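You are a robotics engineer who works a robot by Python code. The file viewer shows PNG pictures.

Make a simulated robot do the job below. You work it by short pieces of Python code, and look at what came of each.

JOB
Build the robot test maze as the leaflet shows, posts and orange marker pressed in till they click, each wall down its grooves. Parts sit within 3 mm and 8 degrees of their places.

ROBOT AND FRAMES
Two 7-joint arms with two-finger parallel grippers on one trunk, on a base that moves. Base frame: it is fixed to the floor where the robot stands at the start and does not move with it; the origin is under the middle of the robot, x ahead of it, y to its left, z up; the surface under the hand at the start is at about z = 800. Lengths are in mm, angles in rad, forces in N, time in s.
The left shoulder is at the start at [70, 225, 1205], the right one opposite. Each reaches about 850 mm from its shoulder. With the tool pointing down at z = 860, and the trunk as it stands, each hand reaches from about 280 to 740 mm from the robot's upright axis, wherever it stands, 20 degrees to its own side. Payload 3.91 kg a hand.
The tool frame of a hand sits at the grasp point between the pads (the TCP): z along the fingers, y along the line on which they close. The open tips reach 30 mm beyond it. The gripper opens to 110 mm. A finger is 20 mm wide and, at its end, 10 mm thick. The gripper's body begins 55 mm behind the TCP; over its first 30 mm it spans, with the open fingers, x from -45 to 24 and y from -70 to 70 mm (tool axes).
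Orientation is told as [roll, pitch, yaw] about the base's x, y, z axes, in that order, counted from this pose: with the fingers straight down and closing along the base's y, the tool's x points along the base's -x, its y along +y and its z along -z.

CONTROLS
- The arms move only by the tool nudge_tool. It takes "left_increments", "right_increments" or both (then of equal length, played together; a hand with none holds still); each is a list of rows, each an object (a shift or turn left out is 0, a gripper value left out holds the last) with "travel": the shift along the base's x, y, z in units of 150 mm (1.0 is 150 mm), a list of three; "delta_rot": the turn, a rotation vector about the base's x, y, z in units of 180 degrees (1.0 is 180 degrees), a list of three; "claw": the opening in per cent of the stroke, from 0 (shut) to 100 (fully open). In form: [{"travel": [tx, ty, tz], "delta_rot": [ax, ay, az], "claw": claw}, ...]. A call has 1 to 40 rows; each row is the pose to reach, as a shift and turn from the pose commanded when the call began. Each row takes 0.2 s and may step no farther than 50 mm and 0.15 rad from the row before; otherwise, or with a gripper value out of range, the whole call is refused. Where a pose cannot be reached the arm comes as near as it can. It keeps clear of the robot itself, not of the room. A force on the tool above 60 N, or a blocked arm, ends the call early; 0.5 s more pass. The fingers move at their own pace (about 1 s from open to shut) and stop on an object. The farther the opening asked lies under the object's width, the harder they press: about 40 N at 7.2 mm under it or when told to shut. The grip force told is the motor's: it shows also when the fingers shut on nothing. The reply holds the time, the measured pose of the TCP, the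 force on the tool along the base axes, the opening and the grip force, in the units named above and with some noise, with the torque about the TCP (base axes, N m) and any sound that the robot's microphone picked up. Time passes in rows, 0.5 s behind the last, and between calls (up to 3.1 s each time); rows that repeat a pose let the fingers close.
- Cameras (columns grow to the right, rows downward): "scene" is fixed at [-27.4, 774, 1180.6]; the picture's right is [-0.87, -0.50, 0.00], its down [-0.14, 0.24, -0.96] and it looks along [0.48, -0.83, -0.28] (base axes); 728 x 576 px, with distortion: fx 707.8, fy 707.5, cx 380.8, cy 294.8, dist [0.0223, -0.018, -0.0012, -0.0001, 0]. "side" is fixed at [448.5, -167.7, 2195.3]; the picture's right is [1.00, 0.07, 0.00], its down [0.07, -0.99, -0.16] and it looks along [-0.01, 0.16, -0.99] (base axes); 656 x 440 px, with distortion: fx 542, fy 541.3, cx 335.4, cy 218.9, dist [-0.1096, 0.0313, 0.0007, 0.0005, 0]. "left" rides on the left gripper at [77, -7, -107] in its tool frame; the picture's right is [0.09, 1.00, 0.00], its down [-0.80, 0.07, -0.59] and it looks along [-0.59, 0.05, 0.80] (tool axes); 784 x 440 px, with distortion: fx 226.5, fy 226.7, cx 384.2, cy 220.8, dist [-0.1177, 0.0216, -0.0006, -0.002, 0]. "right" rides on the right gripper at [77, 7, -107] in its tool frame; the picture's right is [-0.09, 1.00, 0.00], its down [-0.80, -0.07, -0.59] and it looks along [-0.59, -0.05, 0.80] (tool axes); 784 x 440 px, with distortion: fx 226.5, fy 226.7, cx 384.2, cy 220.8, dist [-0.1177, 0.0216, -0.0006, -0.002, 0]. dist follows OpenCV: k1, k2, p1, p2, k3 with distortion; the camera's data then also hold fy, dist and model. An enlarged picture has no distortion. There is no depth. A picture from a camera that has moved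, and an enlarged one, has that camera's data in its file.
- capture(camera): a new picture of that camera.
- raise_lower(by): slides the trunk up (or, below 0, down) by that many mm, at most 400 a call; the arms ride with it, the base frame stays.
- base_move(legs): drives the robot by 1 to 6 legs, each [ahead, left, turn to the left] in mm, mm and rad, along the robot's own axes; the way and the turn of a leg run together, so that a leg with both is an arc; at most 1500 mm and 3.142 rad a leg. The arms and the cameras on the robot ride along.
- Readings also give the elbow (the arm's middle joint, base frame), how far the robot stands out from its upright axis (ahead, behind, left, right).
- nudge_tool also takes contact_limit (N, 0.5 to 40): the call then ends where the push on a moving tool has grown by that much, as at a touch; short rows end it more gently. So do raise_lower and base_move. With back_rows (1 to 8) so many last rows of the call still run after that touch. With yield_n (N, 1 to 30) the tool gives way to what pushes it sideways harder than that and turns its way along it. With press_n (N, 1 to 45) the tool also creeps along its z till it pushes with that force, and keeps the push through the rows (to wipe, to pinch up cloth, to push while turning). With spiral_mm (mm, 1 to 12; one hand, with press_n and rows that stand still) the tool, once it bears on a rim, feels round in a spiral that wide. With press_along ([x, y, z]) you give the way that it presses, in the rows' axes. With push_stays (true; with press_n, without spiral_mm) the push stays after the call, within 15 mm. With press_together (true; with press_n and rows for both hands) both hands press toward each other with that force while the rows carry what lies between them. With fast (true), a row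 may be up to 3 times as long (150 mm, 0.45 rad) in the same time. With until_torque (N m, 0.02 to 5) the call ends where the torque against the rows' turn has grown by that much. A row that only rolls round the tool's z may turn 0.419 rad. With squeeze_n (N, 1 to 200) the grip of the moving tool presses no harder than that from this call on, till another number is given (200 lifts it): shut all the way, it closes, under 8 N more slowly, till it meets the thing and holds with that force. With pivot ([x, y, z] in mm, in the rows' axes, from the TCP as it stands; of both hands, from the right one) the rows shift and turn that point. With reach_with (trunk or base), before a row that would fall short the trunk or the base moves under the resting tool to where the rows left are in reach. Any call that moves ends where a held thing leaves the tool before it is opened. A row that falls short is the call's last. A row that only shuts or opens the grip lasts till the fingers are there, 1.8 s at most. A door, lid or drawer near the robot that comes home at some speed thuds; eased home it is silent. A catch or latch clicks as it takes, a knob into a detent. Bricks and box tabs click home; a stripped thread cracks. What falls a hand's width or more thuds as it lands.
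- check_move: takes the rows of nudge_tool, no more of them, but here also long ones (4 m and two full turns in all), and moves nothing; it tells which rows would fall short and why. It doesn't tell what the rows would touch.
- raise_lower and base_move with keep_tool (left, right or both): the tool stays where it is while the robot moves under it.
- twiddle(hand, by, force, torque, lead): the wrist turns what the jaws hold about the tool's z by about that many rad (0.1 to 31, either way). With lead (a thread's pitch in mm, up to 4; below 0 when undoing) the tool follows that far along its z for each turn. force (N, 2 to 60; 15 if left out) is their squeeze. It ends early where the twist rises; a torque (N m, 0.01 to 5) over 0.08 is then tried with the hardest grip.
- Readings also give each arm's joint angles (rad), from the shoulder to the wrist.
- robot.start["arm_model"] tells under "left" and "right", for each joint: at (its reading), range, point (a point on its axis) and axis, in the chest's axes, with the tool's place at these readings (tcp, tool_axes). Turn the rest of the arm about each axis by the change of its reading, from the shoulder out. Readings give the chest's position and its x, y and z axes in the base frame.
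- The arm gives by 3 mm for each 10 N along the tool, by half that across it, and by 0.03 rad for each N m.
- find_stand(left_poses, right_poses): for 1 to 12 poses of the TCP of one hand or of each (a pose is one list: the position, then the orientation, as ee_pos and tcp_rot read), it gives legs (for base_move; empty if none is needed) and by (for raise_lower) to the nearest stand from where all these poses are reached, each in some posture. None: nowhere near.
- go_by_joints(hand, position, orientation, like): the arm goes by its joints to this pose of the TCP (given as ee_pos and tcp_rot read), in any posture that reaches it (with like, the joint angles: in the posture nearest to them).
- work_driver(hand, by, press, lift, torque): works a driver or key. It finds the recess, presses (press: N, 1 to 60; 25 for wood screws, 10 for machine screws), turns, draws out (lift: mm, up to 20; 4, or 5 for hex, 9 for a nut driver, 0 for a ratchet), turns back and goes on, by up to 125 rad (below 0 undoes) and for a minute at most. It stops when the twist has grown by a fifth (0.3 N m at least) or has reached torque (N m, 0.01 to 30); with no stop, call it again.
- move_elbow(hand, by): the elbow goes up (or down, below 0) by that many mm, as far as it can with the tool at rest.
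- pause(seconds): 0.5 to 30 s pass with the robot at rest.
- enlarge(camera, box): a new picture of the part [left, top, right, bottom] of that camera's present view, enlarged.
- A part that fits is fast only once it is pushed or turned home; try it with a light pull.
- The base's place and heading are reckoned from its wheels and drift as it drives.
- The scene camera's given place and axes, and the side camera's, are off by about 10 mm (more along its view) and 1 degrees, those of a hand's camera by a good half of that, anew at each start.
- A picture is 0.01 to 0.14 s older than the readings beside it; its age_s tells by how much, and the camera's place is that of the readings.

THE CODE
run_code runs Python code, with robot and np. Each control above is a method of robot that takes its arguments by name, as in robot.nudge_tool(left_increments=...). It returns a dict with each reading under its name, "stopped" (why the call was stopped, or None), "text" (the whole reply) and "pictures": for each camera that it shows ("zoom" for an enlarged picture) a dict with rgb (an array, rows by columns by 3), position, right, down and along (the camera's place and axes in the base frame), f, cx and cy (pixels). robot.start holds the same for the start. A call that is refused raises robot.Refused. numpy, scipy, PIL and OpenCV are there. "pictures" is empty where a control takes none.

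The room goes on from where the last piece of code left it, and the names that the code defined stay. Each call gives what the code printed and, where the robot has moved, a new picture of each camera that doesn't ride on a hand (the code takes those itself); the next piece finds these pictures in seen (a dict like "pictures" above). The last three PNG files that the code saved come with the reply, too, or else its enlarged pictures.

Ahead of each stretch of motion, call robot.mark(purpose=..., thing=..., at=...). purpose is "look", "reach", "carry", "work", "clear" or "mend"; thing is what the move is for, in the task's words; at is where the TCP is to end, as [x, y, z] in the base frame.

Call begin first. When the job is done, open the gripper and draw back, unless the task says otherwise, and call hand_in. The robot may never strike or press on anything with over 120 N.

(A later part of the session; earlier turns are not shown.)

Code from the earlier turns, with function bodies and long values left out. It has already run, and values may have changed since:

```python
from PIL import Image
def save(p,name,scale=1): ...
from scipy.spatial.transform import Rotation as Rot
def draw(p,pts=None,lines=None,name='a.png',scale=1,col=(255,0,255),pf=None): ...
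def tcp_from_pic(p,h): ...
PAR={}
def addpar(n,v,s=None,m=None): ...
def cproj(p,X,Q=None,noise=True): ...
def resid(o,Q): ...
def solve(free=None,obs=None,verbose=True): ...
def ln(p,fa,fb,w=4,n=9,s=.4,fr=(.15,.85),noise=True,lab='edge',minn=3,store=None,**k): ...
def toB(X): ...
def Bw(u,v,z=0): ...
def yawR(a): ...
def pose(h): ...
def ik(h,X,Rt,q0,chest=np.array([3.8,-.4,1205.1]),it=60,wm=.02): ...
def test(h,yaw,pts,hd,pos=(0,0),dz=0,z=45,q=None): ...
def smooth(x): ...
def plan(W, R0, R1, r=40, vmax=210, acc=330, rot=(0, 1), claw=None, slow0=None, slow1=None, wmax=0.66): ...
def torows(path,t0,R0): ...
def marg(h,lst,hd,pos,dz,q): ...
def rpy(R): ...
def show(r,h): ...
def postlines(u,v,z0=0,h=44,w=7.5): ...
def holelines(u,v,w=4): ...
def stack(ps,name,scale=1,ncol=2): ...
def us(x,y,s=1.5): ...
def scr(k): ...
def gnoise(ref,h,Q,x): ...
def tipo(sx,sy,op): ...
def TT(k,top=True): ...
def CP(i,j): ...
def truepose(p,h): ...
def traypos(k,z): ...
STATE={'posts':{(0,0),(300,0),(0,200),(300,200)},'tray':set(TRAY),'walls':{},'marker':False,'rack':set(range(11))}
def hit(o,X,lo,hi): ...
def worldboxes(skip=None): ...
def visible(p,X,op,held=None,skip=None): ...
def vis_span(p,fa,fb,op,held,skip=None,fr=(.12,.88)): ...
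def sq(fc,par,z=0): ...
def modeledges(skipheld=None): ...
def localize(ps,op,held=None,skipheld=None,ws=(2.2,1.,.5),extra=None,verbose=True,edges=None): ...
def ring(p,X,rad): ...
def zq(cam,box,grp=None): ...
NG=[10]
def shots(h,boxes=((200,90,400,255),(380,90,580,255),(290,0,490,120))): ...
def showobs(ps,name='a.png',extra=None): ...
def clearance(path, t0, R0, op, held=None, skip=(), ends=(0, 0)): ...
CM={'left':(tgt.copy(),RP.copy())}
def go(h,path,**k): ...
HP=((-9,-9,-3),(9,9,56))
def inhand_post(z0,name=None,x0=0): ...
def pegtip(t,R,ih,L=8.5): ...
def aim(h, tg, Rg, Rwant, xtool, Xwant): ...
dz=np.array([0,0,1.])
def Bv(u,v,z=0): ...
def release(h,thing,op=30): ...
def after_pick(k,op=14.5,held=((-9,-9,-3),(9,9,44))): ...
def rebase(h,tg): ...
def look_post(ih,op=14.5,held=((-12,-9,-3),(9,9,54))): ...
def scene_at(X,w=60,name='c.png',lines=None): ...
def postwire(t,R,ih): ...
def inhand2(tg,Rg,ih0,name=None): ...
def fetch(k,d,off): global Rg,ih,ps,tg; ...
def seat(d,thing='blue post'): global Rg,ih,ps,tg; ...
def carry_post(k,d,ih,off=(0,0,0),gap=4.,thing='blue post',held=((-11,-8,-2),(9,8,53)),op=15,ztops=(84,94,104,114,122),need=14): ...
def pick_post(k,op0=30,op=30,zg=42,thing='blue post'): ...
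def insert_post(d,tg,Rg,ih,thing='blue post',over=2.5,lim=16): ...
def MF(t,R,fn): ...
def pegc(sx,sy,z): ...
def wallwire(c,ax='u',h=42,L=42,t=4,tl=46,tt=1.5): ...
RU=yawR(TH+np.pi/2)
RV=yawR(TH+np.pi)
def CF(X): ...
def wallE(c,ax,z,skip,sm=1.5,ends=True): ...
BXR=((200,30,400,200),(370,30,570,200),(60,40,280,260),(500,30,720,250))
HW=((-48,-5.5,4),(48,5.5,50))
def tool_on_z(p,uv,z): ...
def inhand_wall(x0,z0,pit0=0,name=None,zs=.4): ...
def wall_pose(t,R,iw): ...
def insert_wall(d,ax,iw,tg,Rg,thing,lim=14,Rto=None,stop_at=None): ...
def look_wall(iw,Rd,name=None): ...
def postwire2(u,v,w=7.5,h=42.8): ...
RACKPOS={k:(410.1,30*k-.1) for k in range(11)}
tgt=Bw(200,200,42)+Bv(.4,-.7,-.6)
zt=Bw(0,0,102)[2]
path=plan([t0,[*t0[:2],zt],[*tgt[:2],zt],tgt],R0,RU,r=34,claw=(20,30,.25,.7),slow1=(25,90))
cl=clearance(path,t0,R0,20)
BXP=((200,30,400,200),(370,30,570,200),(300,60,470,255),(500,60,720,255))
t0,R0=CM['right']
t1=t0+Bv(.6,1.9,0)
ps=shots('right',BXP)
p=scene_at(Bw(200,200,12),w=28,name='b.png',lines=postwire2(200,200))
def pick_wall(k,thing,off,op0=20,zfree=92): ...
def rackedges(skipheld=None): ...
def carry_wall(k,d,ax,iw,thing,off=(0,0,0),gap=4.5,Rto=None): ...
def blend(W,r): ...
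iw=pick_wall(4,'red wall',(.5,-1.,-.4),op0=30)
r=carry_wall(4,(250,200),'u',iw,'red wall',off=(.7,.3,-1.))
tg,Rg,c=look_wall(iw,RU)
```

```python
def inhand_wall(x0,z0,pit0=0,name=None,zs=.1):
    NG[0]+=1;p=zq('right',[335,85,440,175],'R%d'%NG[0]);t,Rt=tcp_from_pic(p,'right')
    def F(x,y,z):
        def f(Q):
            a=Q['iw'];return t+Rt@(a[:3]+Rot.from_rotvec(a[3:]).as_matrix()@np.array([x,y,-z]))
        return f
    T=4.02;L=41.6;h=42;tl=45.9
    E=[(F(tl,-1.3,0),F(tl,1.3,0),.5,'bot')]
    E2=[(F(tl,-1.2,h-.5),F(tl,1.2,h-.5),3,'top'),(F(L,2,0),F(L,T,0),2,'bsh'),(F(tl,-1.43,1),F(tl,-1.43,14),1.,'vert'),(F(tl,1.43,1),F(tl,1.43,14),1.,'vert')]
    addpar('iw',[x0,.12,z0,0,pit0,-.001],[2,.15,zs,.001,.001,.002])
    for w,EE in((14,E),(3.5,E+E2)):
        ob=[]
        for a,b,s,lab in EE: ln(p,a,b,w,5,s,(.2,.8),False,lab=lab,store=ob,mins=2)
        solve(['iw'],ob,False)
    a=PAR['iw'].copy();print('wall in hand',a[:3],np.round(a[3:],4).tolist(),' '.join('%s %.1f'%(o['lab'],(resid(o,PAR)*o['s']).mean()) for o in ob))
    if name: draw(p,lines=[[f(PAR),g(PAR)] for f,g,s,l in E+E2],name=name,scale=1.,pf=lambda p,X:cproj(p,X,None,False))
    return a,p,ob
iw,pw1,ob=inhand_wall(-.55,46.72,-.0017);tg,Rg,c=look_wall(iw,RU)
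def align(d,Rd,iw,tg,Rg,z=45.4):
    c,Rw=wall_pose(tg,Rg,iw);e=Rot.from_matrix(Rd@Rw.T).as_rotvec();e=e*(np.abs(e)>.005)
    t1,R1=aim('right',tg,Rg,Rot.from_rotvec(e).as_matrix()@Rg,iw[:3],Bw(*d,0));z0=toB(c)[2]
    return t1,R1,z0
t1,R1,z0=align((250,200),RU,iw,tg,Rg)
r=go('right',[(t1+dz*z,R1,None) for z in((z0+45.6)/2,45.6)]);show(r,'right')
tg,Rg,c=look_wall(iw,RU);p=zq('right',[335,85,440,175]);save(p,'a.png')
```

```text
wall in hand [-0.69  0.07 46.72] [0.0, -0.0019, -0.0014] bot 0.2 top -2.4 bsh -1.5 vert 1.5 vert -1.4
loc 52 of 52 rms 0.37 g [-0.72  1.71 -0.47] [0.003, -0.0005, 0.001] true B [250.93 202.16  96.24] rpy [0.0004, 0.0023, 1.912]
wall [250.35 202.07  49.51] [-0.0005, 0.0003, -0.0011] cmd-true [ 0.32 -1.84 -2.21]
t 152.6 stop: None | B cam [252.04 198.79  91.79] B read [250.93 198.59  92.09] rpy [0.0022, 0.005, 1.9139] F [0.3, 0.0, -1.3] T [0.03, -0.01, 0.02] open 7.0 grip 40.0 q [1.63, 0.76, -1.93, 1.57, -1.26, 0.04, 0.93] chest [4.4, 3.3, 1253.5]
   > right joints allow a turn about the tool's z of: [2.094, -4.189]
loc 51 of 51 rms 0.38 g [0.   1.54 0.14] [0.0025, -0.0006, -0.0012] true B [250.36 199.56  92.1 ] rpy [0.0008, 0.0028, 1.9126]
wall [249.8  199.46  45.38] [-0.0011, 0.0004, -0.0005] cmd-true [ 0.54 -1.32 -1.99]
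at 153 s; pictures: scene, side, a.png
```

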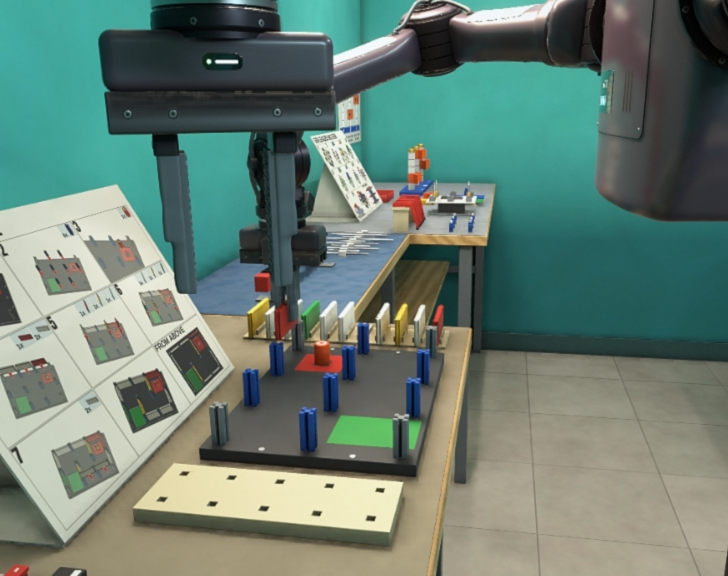

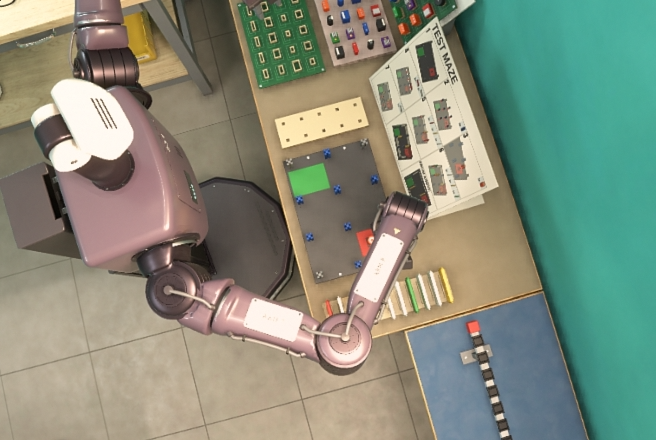

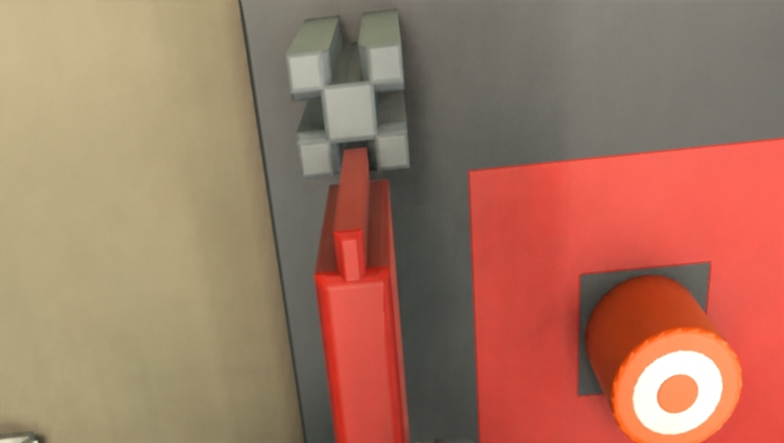

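```python
tg,Rg,c=look_wall(iw,RU)
def enter(d,Rd,iw,tg,Rg,gain=.7,lim=3.):
    c=toB(wall_pose(tg,Rg,iw)[0]);t0,R0=CM['right'];t1=t0+Bv(gain*(d[0]-c[0]),gain*(d[1]-c[1]),-c[2])
    zs=[z for z in(44.7,43.5,42.3,41.1,39.6,38) if z<c[2]-.2]
    r=go('right',[(t1+dz*z,R0,None) for z in zs],contact_limit=lim);show(r,'right');return r
off_z=(CM['right'][0]-tg)[2]
r=enter((250,200),RU,iw,tg,Rg)
tg,Rg,c=look_wall(iw,RU);p=zq('right',[335,85,440,175]);save(p,'a.png');p=scene_at(Bw(230,200,30),w=35,name='b.png')
```

```text
loc 51 of 51 rms 0.39 g [-0.01  1.54  0.14] [0.0026, -0.0007, -0.0012] true B [250.36 199.56  92.11] rpy [0.0007, 0.0028, 1.9126]
wall [249.8  199.46  45.39] [-0.0011, 0.0004, -0.0005] cmd-true [ 0.54 -1.31 -2.  ]
t 154.6 stop: None | B cam [251.29 198.29  84.51] B read [251.11 199.7   86.59] rpy [-0.0007, 0.0024, 1.9156] F [0.5, 1.2, 1.5] T [0.05, -0.02, 0.01] open 7.0 grip 40.3 q [1.62, 0.76, -1.93, 1.57, -1.24, 0.03, 0.92] chest [4.3, 3.8, 1253.5]
   > right joints allow a turn about the tool's z of: [2.094, -4.189]
loc 51 of 51 rms 0.41 g [0.87 0.67 0.23] [0.0015, 0.0003, -0.0022] true B [250.81 199.53  84.86] rpy [-0.001, 0.0008, 1.9134]
wall [250.16 199.5   38.14] [0.0013, -0.0005, 0.0003] cmd-true [ 0.23 -0.9  -2.13]
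at 155 s; pictures: scene, side, a.png, b.png
```

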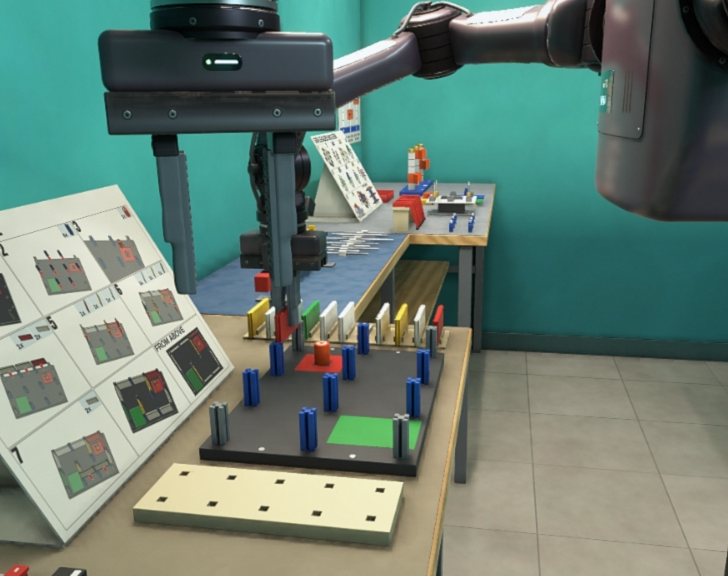

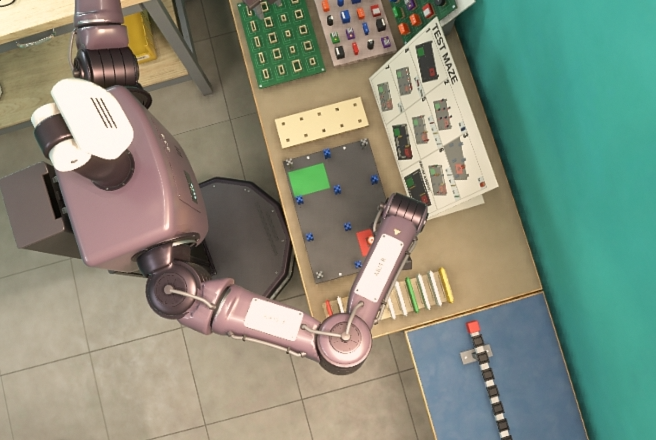

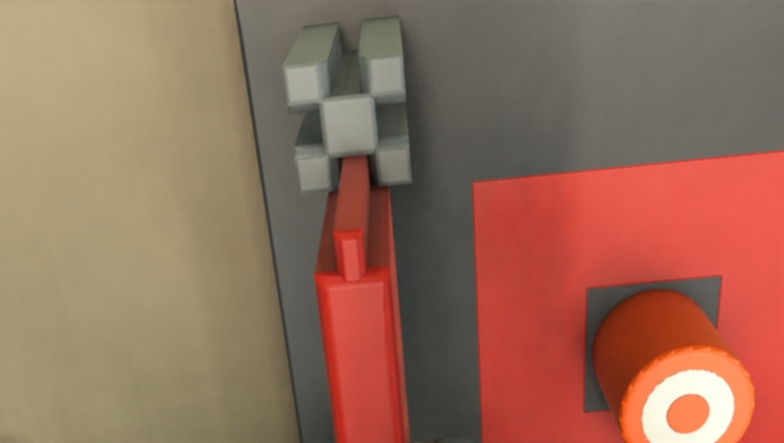

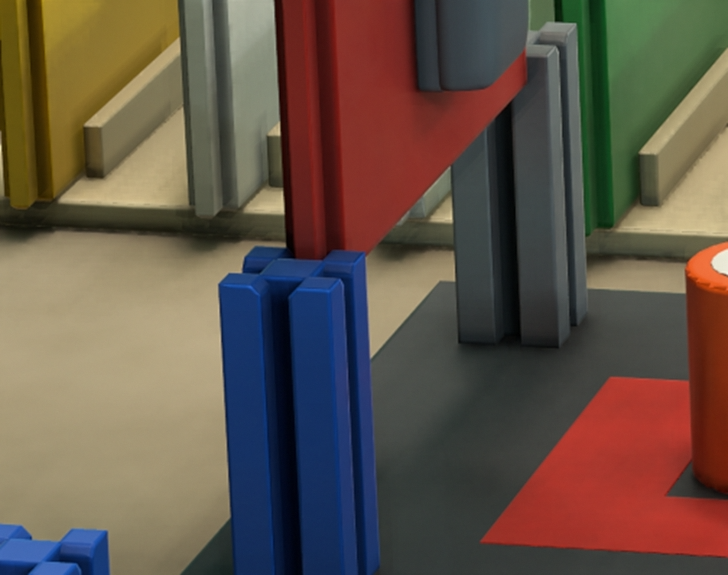

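```python
def slide(d,Rd,iw,tg,Rg,lim=8,yl=1.5):
    c=toB(wall_pose(tg,Rg,iw)[0]);t0,R0=CM['right'];t1=t0+Bv(.5*(d[0]-c[0]),.5*(d[1]-c[1]),-c[2])
    zs=[z for z in(35,30,25,20,15,10,5.5,2.3,0,-1.4) if z<c[2]-.5]
    kw=dict(yield_n=yl) if yl else {}
    r=go('right',[(t1+dz*z,R0,None) for z in zs],contact_limit=lim,**kw);show(r,'right');return r
r=slide((250,200),RU,iw,tg,Rg)
iw2,pw1,ob=inhand_wall(iw[0],iw[2],iw[4],'a.png');tg,Rg,c=look_wall(iw,RU);p=scene_at(Bw(230,200,20),w=35,name='b.png')
```

```text
t 156.8 stop: None | B cam [251.43 199.39  45.77] B read [251.73 199.05  46.89] rpy [0.0013, 0.0027, 1.9132] F [-0.7, 1.2, 1.7] T [0.01, 0.03, 0.0] open 7.0 grip 40.1 q [1.54, 0.72, -1.95, 1.5, -1.17, -0.0, 0.9] chest [4.1, 3.8, 1253.5]
   > right joints allow a turn about the tool's z of: [2.269, -4.014]
wall in hand [-2.12  0.16 46.72] [0.0001, -0.002, -0.0006] bot 0.0 top -1.1 vert -0.1
loc 39 of 39 rms 0.61 g [ 0.03  0.71 -0.27] [0.0006, -0.0004, -0.0006] true B [250.73 199.77  45.54] rpy [0.0007, 0.0022, 1.9126]
wall [250.14 199.67  -1.18] [-0.0006, 0.0006, -0.0006] cmd-true [ 0.23 -0.9  -2.35]
at 157 s; pictures: scene, side, a.png, b.png
```

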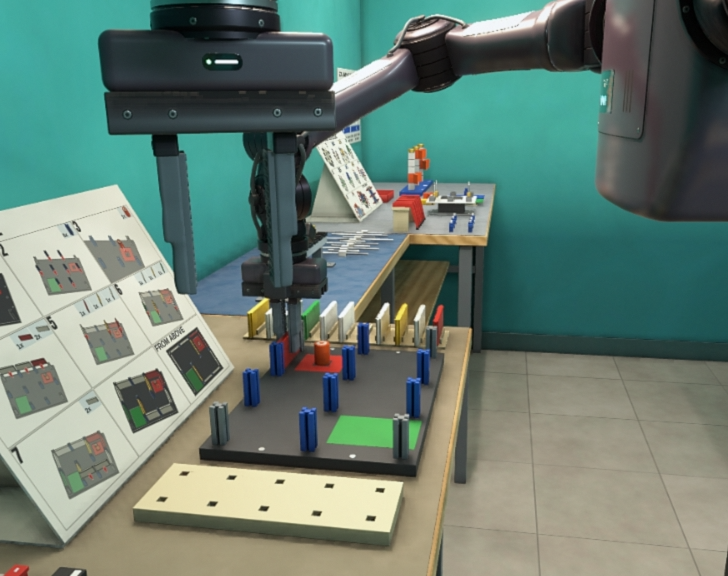

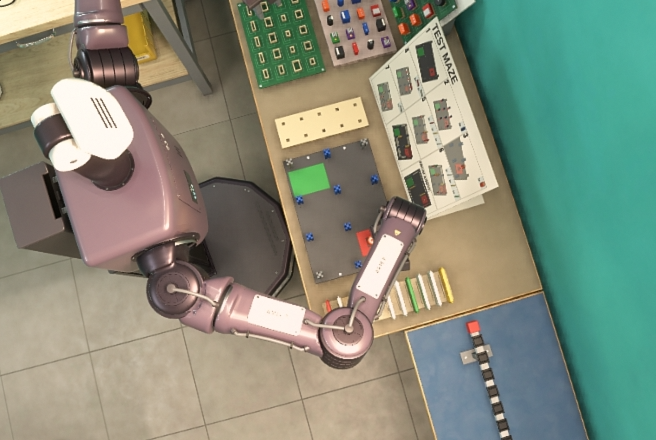

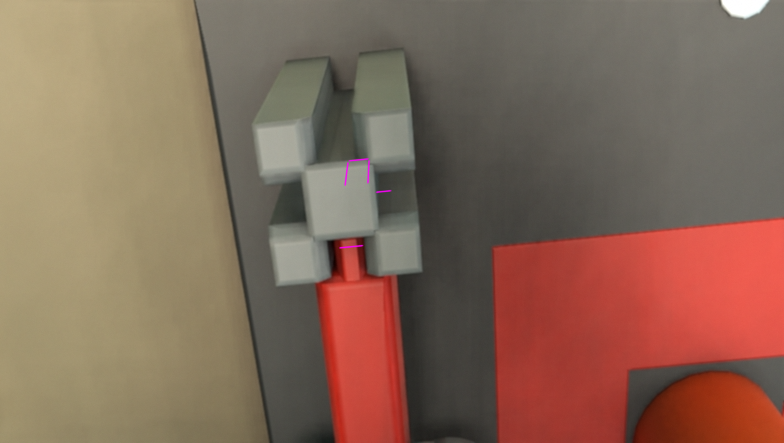

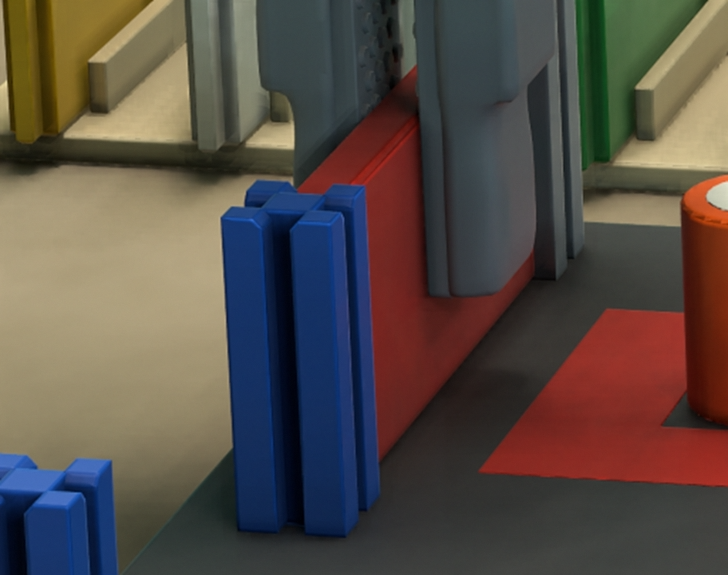

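```python
p=scene_at(Bw(250,196,15),w=25,name=None)
ls=[[Bw(209,195.7,0),Bw(291,195.7,0)],[Bw(209,195.7,40),Bw(291,195.7,40)]]
a=draw(p,lines=ls,name=None,pf=cproj)
p2=scene_at(Bw(364,60,10),w=20,name=None)
ls=[[Bw(364.2,57,z),Bw(364.2,63,z)] for z in(-10,-8,32)]
b=draw(p2,lines=ls,name=None,pf=cproj);stack([a,b,p['rgb'],p2['rgb']],'a.png')
```

```text
at 157 s; pictures: a.png
```

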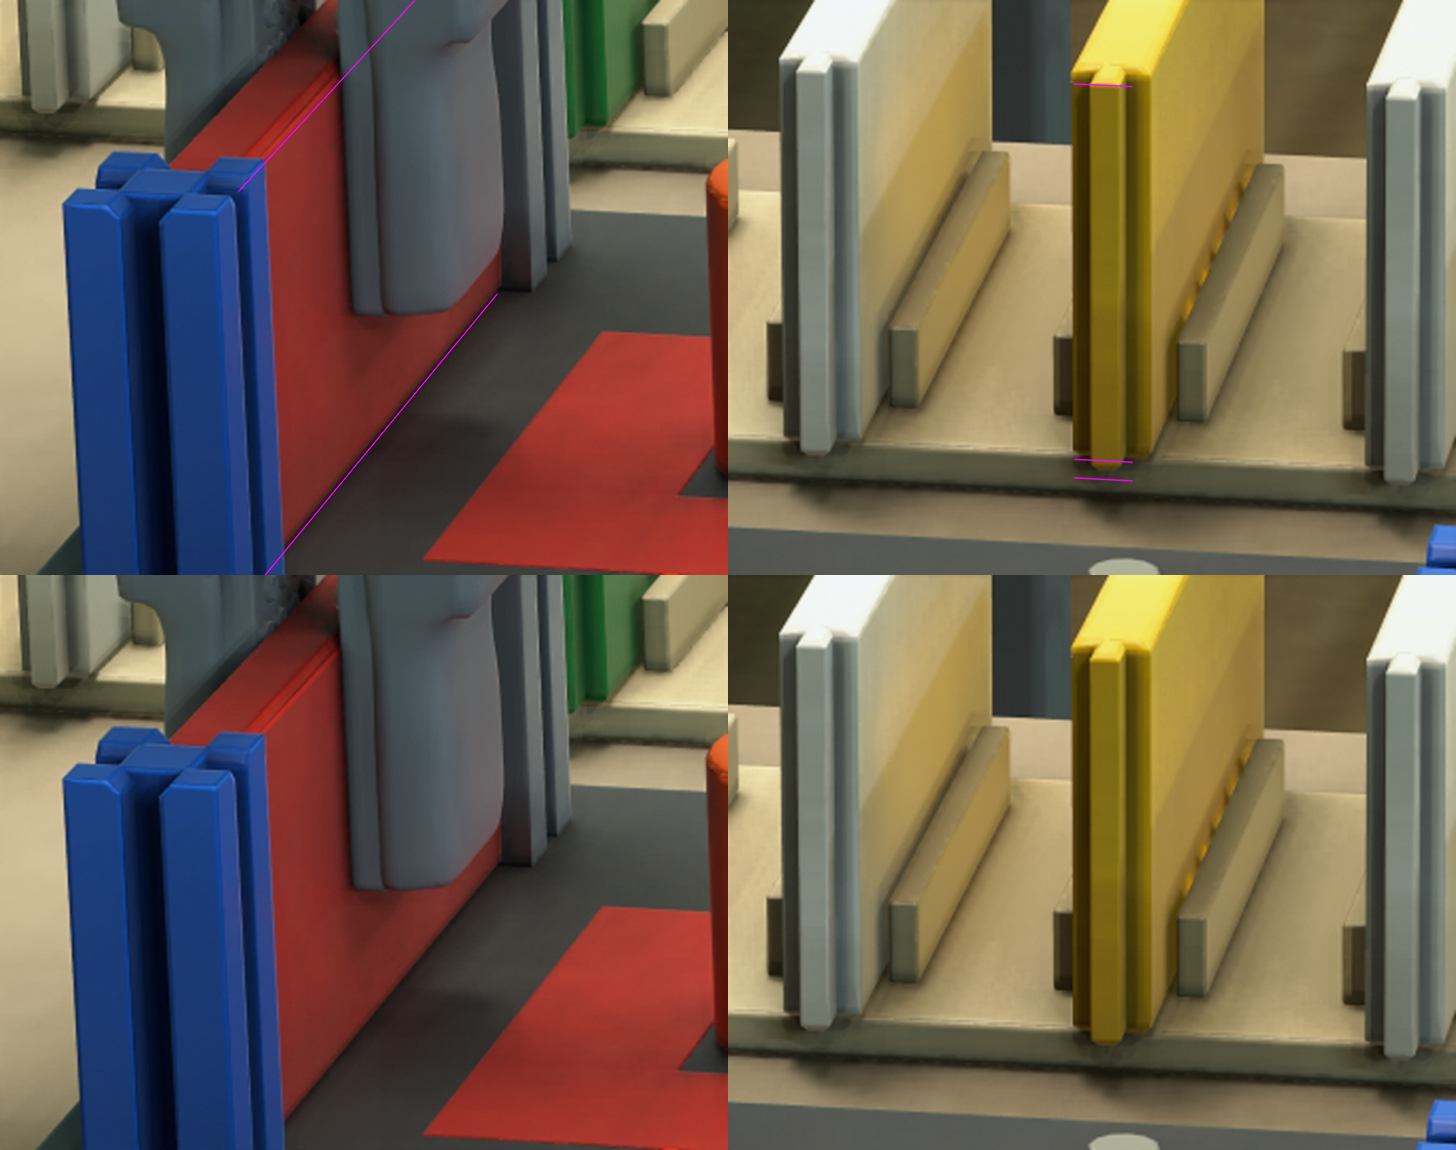

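```python
STATE['walls'][(250,200)]='u'
def inhand_wall(x0,z0,pit0=0,name=None,zs=.1):
    NG[0]+=1;p=zq('right',[335,85,440,175],'R%d'%NG[0]);t,Rt=tcp_from_pic(p,'right')
    def F(x,y,z):
        def f(Q):
            a=Q['iw'];return t+Rt@(a[:3]+Rot.from_rotvec(a[3:]).as_matrix()@np.array([x,y,-z]))
        return f
    T=4.02;L=41.6;tl=45.9
    E=[(F(tl,-1.3,.7),F(tl,1.3,.7),.5,'bot')]
    E2=[(F(tl,-1.2,41.2),F(tl,1.2,41.2),3,'top'),(F(tl,-1.43,2),F(tl,-1.43,14),1.,'vert'),(F(tl,1.43,2),F(tl,1.43,14),1.,'vert')]
    addpar('iw',[x0,.12,z0,0,pit0,-.001],[2,.15,zs,.001,.001,.002])
    for w,EE in((12,E),(3.5,E+E2)):
        ob=[]
        for a,b,s,lab in EE: ln(p,a,b,w,5,s,(.2,.8),False,lab=lab,store=ob,mins=2)
        solve(['iw'],ob,False)
    a=PAR['iw'].copy();print('wall in hand',a[:3],np.round(a[3:],4).tolist(),' '.join('%s %.1f'%(o['lab'],(resid(o,PAR)*o['s']).mean()) for o in ob))
    im=draw(p,lines=[[f(PAR),g(PAR)] for f,g,s,l in E+E2],name=name,scale=1.,pf=lambda p,X:cproj(p,X,None,False))
    return a,im,ob
def pick_wall(k,thing,off,op0=20):
    t0,R0=CM['right'];u,v=RACKPOS[k];tgt=Bw(u,v,39)+Bv(*off)
    for ztop in(98,104,112):
        zt=Bw(0,0,ztop)[2]
        path=plan([t0,[*t0[:2],zt],[*tgt[:2],zt],tgt],R0,RU,r=[22,26],rot=(.13,.8),claw=(op0,20,.25,.6),slow1=(28,80))
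        c=clearance(path,t0,R0,op0);n=[i for i,x in enumerate(path) if toB(x[0])[2]>76];c1=clearance(path[n[0]+1:n[-1]+1],path[n[0]][0],path[n[0]][1],path[n[0]][2])
        if c1[0]>4.5 and c[0]>1.5: break
    path+=[(tgt,RU,0)];ck=robot.check_move(right_increments=torows(path,t0,R0))['text']
    print('rows',len(path),ztop,'clear',c,c1,ck);assert c[0]>1 and c1[0]>3 and ck.startswith('every')
    robot.mark(purpose='reach',thing=thing,at=[float(x) for x in Bw(u,v,39)])
    r=go('right',path);show(r,'right');assert r['stopped'] is None and 6<r['right_opening']<8.5
    return meas_pick(k,r)
def meas_pick(k,r):
    u,v=RACKPOS[k];t,R=pose('right')
    if len(STATE['rack'])>3:
        ps=shots('right',BXR);tg,Rg=localize(ps,8,HW,k,ws=(2.5,1,.6),edges=rackedges)
    else: tg,Rg=(t+np.array(r['right_ee_pos']))/2+[0,0,-.4],R
    x=Rg.T@(Bw(u,v,-9)-tg);pit=(Rg.T@np.array([0,0,-1.]))[0];print('expected in tool',x,round(pit,4),'cmd-true',toB(CM['right'][0])-toB(tg))
    iw,im,ob=inhand_wall(x[0],x[2],pit);IMS[0]=im;return iw
IMS=[None,None]
def fetch_wall(k,d,ax,thing,offr,offb):
    global iw,tg,Rg,c
    release('right',LAST[0],20);LAST[0]=thing
    iw=pick_wall(k,thing,offr)
    carry_wall(k,d,ax,iw,thing,off=offb,gap=4.5)
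    iw2,IMS[1],ob=inhand_wall(iw[0],iw[2],iw[4]);stack(IMS,'a.png')
    tg,Rg,c=look_wall(iw,RU if ax=='u' else RV,'b.png')
LAST=['red wall']
fetch_wall(5,(150,200),'u','white wall',(.2,-.8,0),(.6,0,-1.2))
```

```text
open 19.8 None []
rows 13 98 clear (3.0, ('w', 6), 11) (13.4, (250, 200), 0) every row is in reach
t 161.7 stop: None | B cam [412.08 150.24  40.68] B read [411.69 150.39  40.39] rpy [0.002, 0.0039, 1.9118] F [0.3, -0.7, -1.1] T [0.02, 0.02, -0.02] open 6.6 grip 40.0 q [1.59, 1.16, -2.04, 1.64, -1.12, -0.03, 0.58] chest [5.0, 0.5, 1253.5]
   > right joints allow a turn about the tool's z of: [2.443, -3.665]
loc 47 of 47 rms 0.86 g [-0.27  0.61 -0.92] [0.0024, 0.0002, 0.0008] true B [411.17 150.2   39.94] rpy [0.0014, 0.0016, 1.9126]
expected in tool [-1.15  0.23 48.94] -0.0016 cmd-true [-0.87 -1.1  -0.94]
wall in hand [-1.34  0.18 48.94] [0.0, -0.0017, -0.0005] bot 0.1 top -1.2 vert 1.3 vert -1.7
rows 14 zb 64 clear (12.8, (200, 200), 8) (2.6, (100, 200), 13) every row is in reach
t 164.9 stop: None | B cam [152.89 201.84 100.4 ] B read [153.42 201.85 100.89] rpy [0.0027, 0.0062, 1.9132] F [-1.0, 0.8, -0.3] T [0.01, 0.0, -0.01] open 6.6 grip 40.6 q [1.67, 0.48, -1.97, 1.49, -1.23, 0.11, 1.13] chest [4.4, 3.0, 1254.5]
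   > right joints allow a turn about the tool's z of: [1.92, -4.363]
wall in hand [-1.3   0.16 48.94] [0.0, -0.0017, -0.0007] bot 0.0 top -0.6 vert 1.3 vert -1.6
loc 38 of 38 rms 0.39 g [-0.55  0.49 -1.06] [0.0021, 0.0004, -0.0008] true B [152.02 201.58  99.5 ] rpy [0.0024, 0.0041, 1.9124]
wall [150.88 201.28  50.56] [-0.003, 0.0014, -0.0016] cmd-true [-0.08 -1.4  -3.47]
at 165 s; pictures: scene, side, a.png, b.png
```

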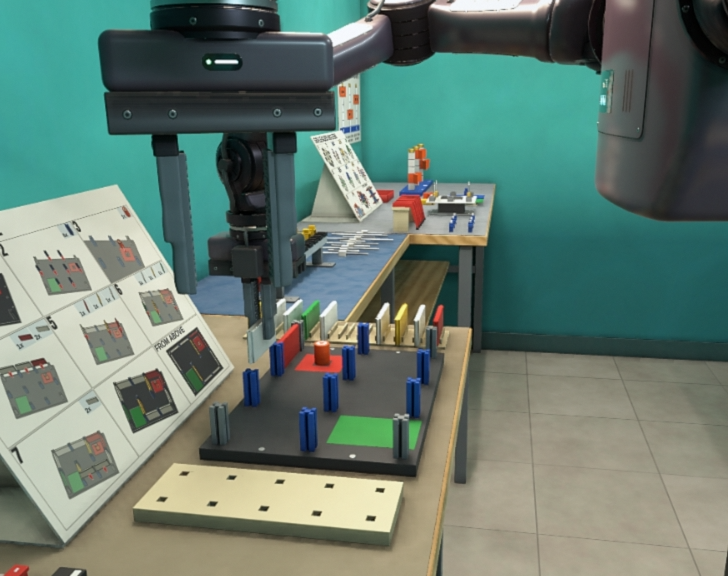

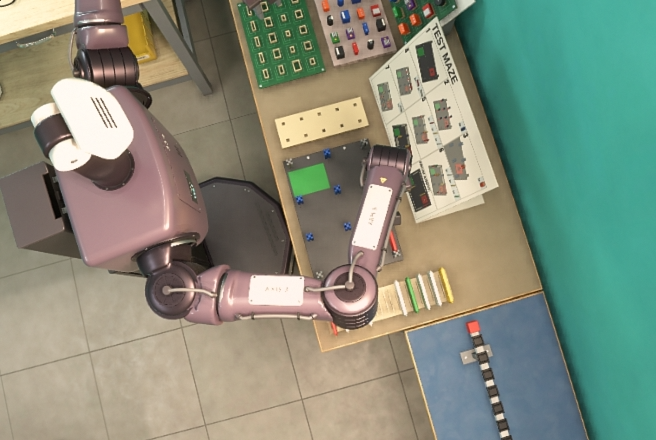

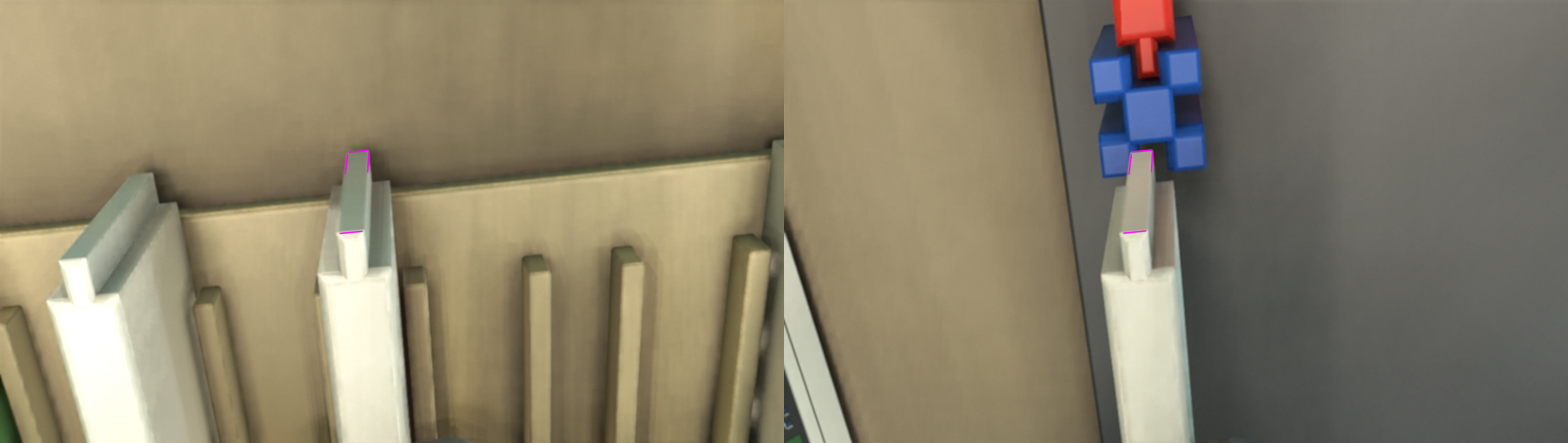

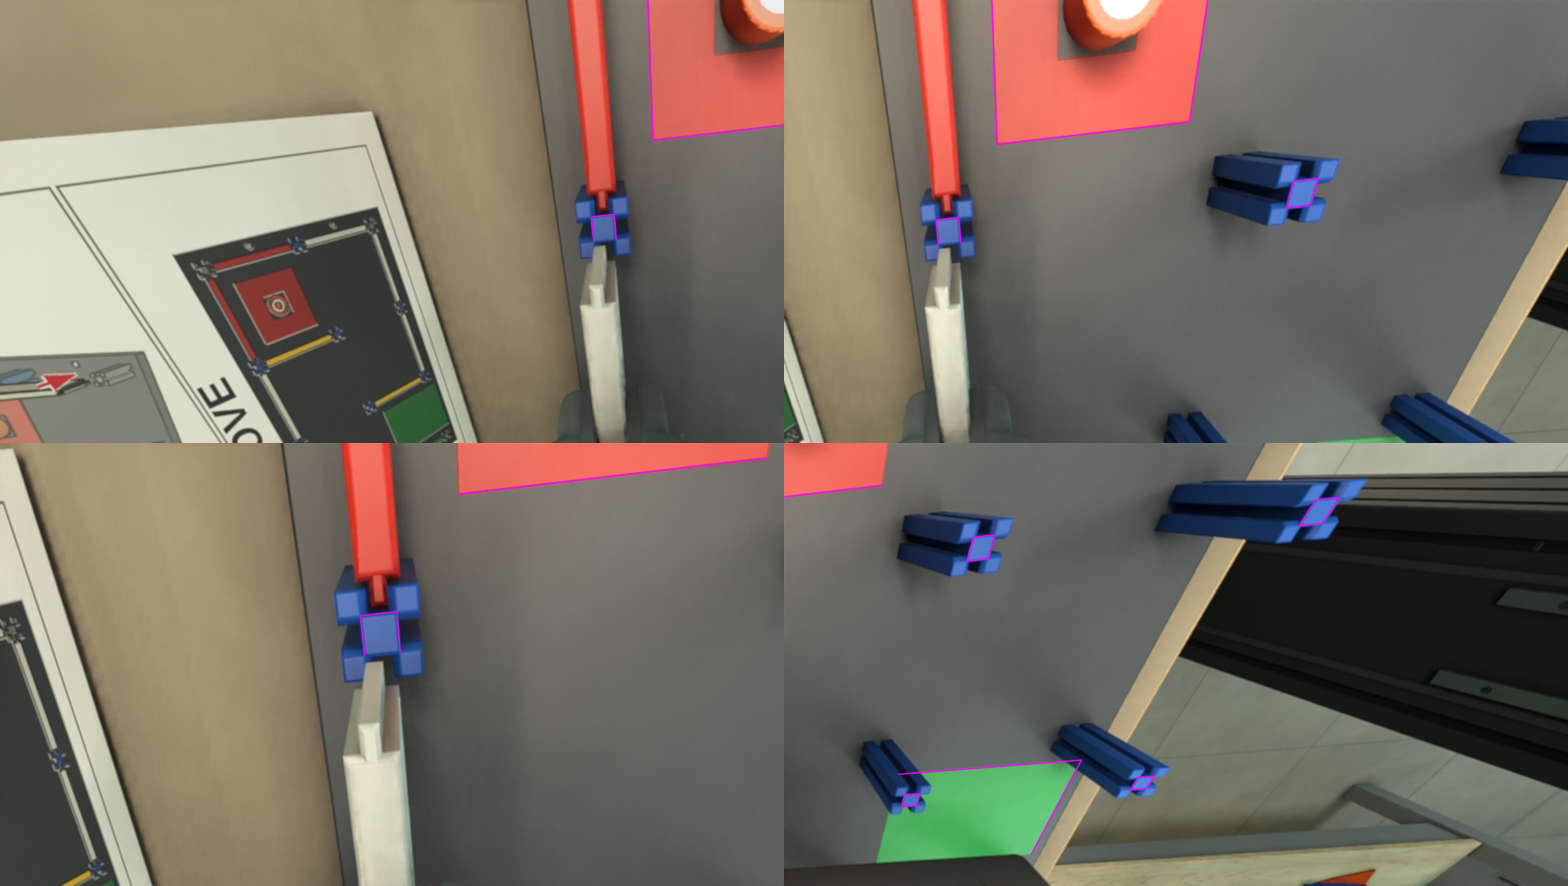

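```python
def put_wall(d,ax,thing):
    global tg,Rg,c
    Rd=RU if ax=='u' else RV
    def err():
        cc,Rw=wall_pose(tg,Rg,iw);return np.abs(toB(cc)[:2]-d).max(),np.abs(Rot.from_matrix(Rd@Rw.T).as_rotvec()).max()
    for it in range(2):
        e,er=err()
        if e<(.5 if it==0 else .85) and er<.008: break
        t1,R1,z0=align(d,Rd,iw,tg,Rg);zt=min(z0-.2,45.8) if it==0 else max(z0-.4,44.8)
        r=go('right',[(t1+dz*z,R1,None) for z in(((z0+zt)/2,zt) if z0-zt>2 else (zt,))]);show(r,'right');tg,Rg,c=look_wall(iw,Rd)
    e,er=err();assert e<.9 and er<.011,'not aligned'
    t0,R0=CM['right'];offz=(t0-tg)[2];t1=t0+Bv(.7*(d[0]-c[0]),.7*(d[1]-c[1]),-c[2])
    zs=[z for z in(47.5,45.8,44.5,43.3,42.1,40.7,38.5,35,30,25,20,15,10,5.5,2.5,.5,-1) if z<c[2]-.3]
    r=go('right',[(t1+dz*z,R0,None) for z in zs],contact_limit=3.5,yield_n=1.5);show(r,'right')
    tg,Rg,c=look_wall(iw,Rd)
    if r['stopped']: CM['right']=(np.array([*CM['right'][0][:2],tg[2]+offz]),CM['right'][1])
    p=zq('right',[335,85,440,175]);s=scene_at(Bw(*d,20),w=60,name=None)
    Image.fromarray(np.hstack([np.vstack([p['rgb'],np.zeros((132,784,3),np.uint8)]),s['rgb']])).save('c.png')
    assert c[2]<.7 and 'heard' not in r['text'],'not down'
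    STATE['walls'][d]=ax;return r
r=put_wall((150,200),'u','white wall')
```

```text
t 165.6 stop: None | B cam [150.01 199.52  93.68] B read [148.71 199.39  93.59] rpy [0.0028, 0.0038, 1.9139] F [-0.4, 0.5, 0.5] T [0.0, 0.01, 0.02] open 6.6 grip 40.1 q [1.66, 0.48, -1.97, 1.49, -1.22, 0.1, 1.13] chest [4.3, 3.0, 1254.5]
   > right joints allow a turn about the tool's z of: [1.92, -4.363]
loc 38 of 38 rms 0.43 g [-0.35  0.16 -0.54] [0.0009, -0.0001, -0.0013] true B [149.67 199.38  93.2 ] rpy [0.0025, 0.0029, 1.9125]
wall [148.47 199.09  44.26] [-0.002, 0.0019, -0.0015] cmd-true [ 1.4  -0.49 -1.92]
t 166.2 stop: None | B cam [152.29 201.36  93.13] B read [151.15 202.34  93.19] rpy [0.0023, 0.0045, 1.9122] F [0.4, -0.3, 0.1] T [-0.01, 0.04, 0.01] open 6.6 grip 39.8 q [1.66, 0.48, -1.97, 1.48, -1.22, 0.11, 1.12] chest [4.4, 3.1, 1254.5]
   > right joints allow a turn about the tool's z of: [1.92, -4.363]
loc 38 of 38 rms 0.42 g [0.17 0.9  0.35] [0.0009, 0.0005, 0.0005] true B [151.38 201.76  93.56] rpy [0.0025, 0.0035, 1.9127]
wall [150.21 201.46  44.61] [-0.0025, 0.0017, -0.0013] cmd-true [ 1.21 -1.95 -1.74]
Traceback (most recent call last):
  File "code76", line 22, in <module>
    r=put_wall((150,200),'u','white wall')
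  File "code76", line 12, in put_wall
    e,er=err();assert e<.9 and er<.011,'not aligned'
                      ^^^^^^^^^^^^^^^^
AssertionError: not aligned
at 166 s; pictures: scene, side, 547_zoom.png, 548_zoom.png, 549_zoom.png
```

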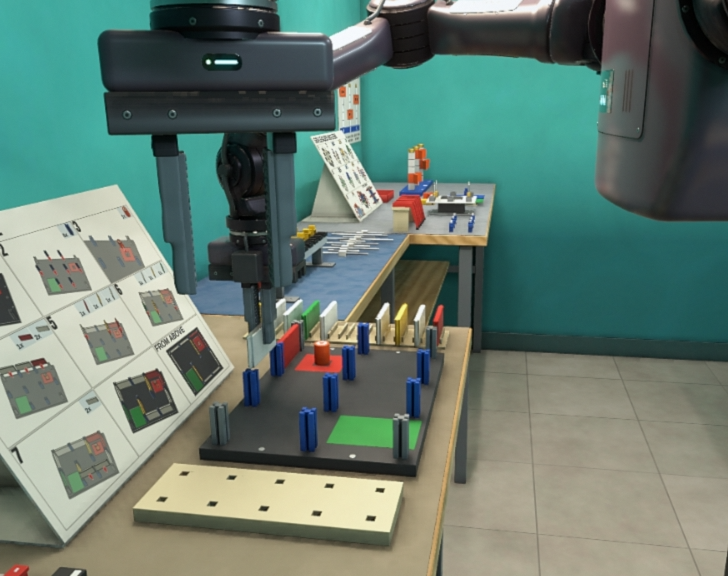

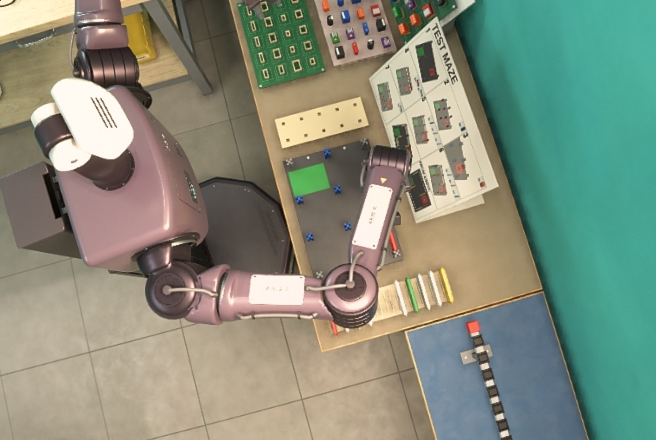

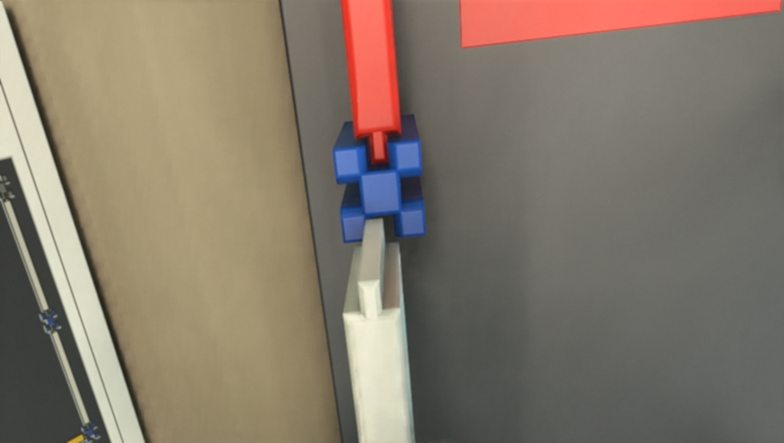

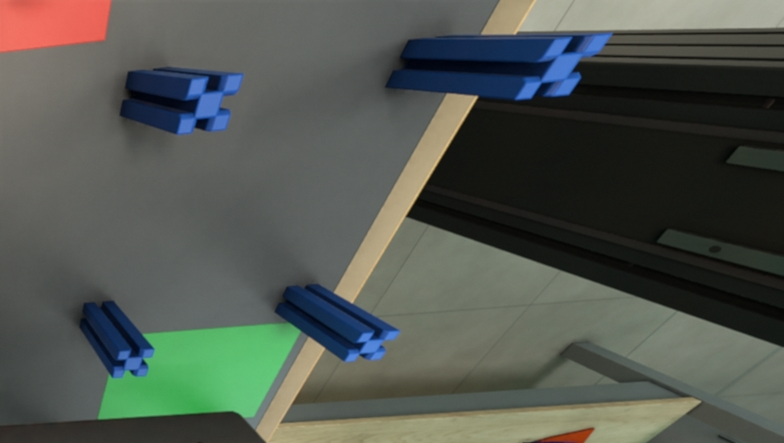

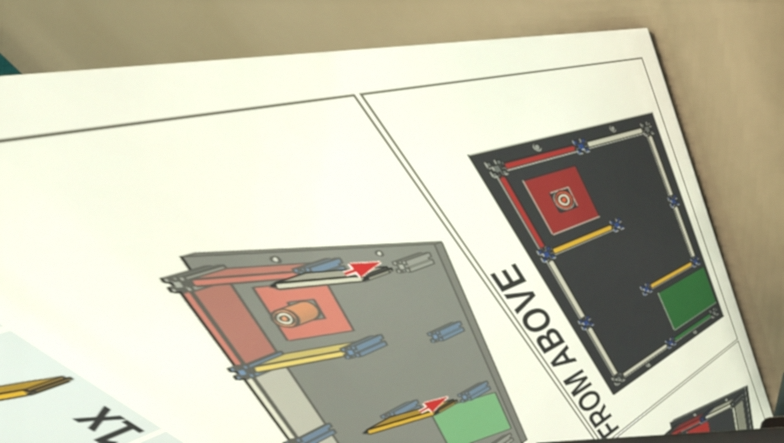

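```python
tg,Rg,c=look_wall(iw,RU)
rr=robot.capture(camera='right');print(rr['text'],rr['taken'],rr['pictures']['right']['age_s'])
r=robot.pause(seconds=.5);show(r,'right');tg,Rg,c=look_wall(iw,RU)
```

```text
loc 38 of 38 rms 0.43 g [0.17 0.91 0.38] [0.0007, 0.0004, 0.0004] true B [151.4  201.77  93.57] rpy [0.0025, 0.0036, 1.9127]
wall [150.23 201.47  44.63] [-0.0027, 0.0017, -0.0014] cmd-true [ 1.2  -1.96 -1.75]
taken  0.02
t 166.7 stop: None | B cam [152.14 201.24  93.12] B read [151.02 202.28  93.29] rpy [0.002, 0.0046, 1.9121] F [0.5, 0.0, 0.1] T [0.03, 0.01, -0.03] open 6.6 grip 40.2 q [1.66, 0.48, -1.97, 1.48, -1.22, 0.11, 1.12] chest [4.3, 3.1, 1254.5]
loc 38 of 38 rms 0.43 g [0.24 0.87 0.46] [0.0007, 0.0004, 0.0005] true B [151.31 201.7   93.64] rpy [0.0022, 0.0038, 1.9126]
wall [150.16 201.42  44.7 ] [-0.0027, 0.0014, -0.0015] cmd-true [ 1.28 -1.9  -1.83]
at 167 s; pictures: scene, side, 561_zoom.png, 562_zoom.png, 563_zoom.png
```

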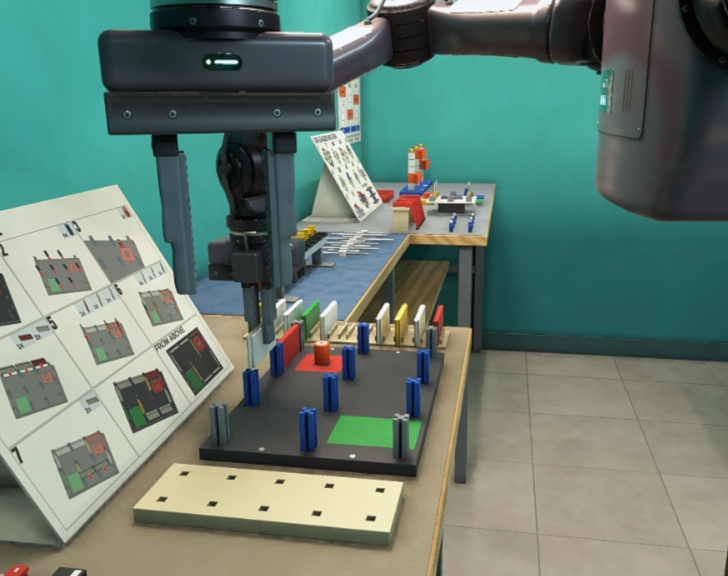

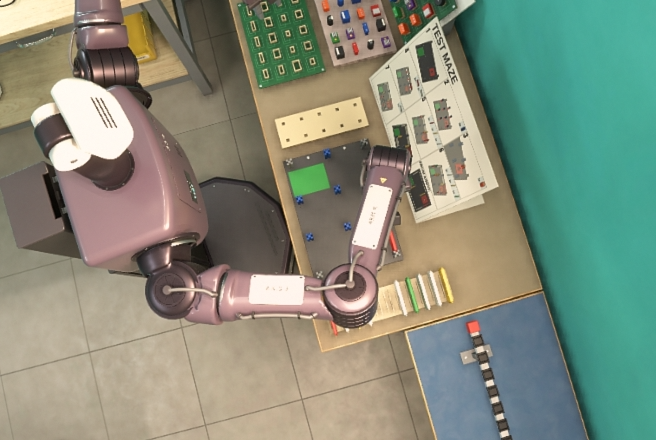

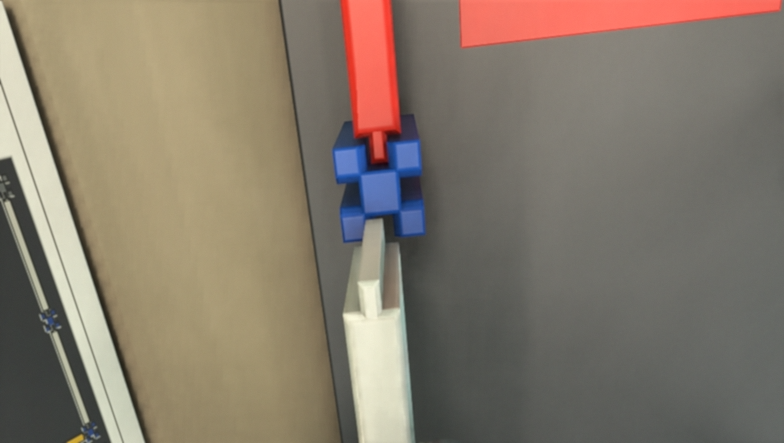

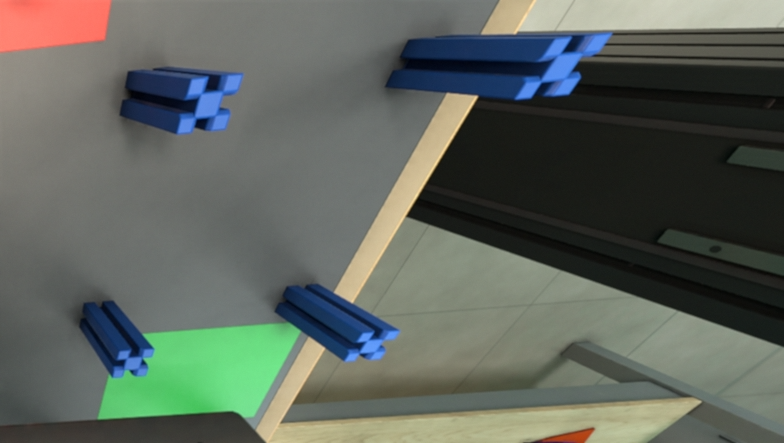

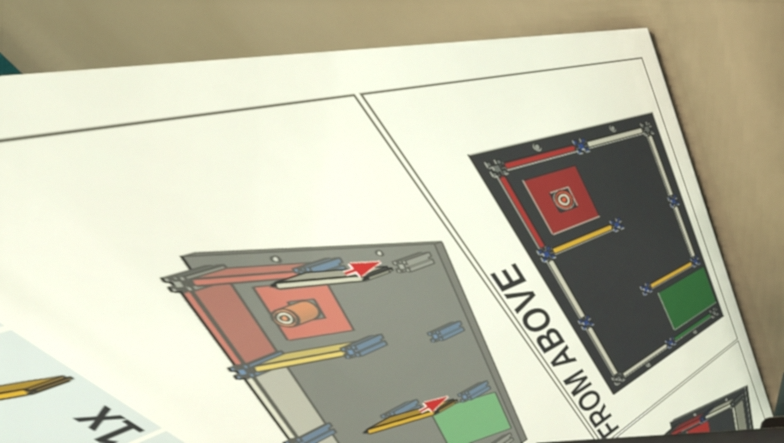

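```python
def lower_wall(d,ax,lim=6,gain=.8,yl=1.):
    global tg,Rg,c
    Rd=RU if ax=='u' else RV
    t0,R0=CM['right'];offz=(t0-tg)[2];t1=t0+Bv(gain*(d[0]-c[0]),gain*(d[1]-c[1]),-c[2])
    zs=[z for z in(48,46,44.6,43.5,42.4,41.3,40,38,35,30,25,20,15,10,5.5,2.5,.5,-1.2) if z<c[2]-.05]
    r=go('right',[(t1+dz*z,R0,None) for z in zs],contact_limit=lim,yield_n=yl);show(r,'right')
    tg,Rg,c=look_wall(iw,Rd)
    if r['stopped']: CM['right']=(np.array([*CM['right'][0][:2],tg[2]+offz]),CM['right'][1])
    p=zq('right',[335,85,440,175]);s=scene_at(Bw(*d,20),w=60,name=None)
    Image.fromarray(np.hstack([np.vstack([p['rgb'],np.zeros((132,784,3),np.uint8)]),s['rgb']])).save('c.png')
    assert c[2]<.7 and 'heard' not in r['text'],'not down'
    STATE['walls'][d]=ax;return r
r=lower_wall((150,200),'u')
```

```text
t 170.1 stop: None | B cam [151.68 200.06  48.93] B read [151.04 199.94  48.99] rpy [0.0013, 0.0032, 1.9134] F [0.2, -0.2, 0.9] T [0.03, 0.0, -0.02] open 6.6 grip 40.1 q [1.57, 0.45, -2.0, 1.42, -1.15, 0.06, 1.09] chest [4.2, 3.0, 1254.5]
   > right joints allow a turn about the tool's z of: [2.094, -4.363]
loc 32 of 32 rms 0.68 g [ 0.49  0.22 -0.13] [-0.0007, 0.001, -0.0007] true B [151.68 200.51  48.76] rpy [0.0025, 0.0036, 1.9127]
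wall [150.51 200.21  -0.18] [-0.0026, 0.0017, -0.0013] cmd-true [ 0.79 -1.84 -2.85]
at 170 s; pictures: scene, side, c.png
```

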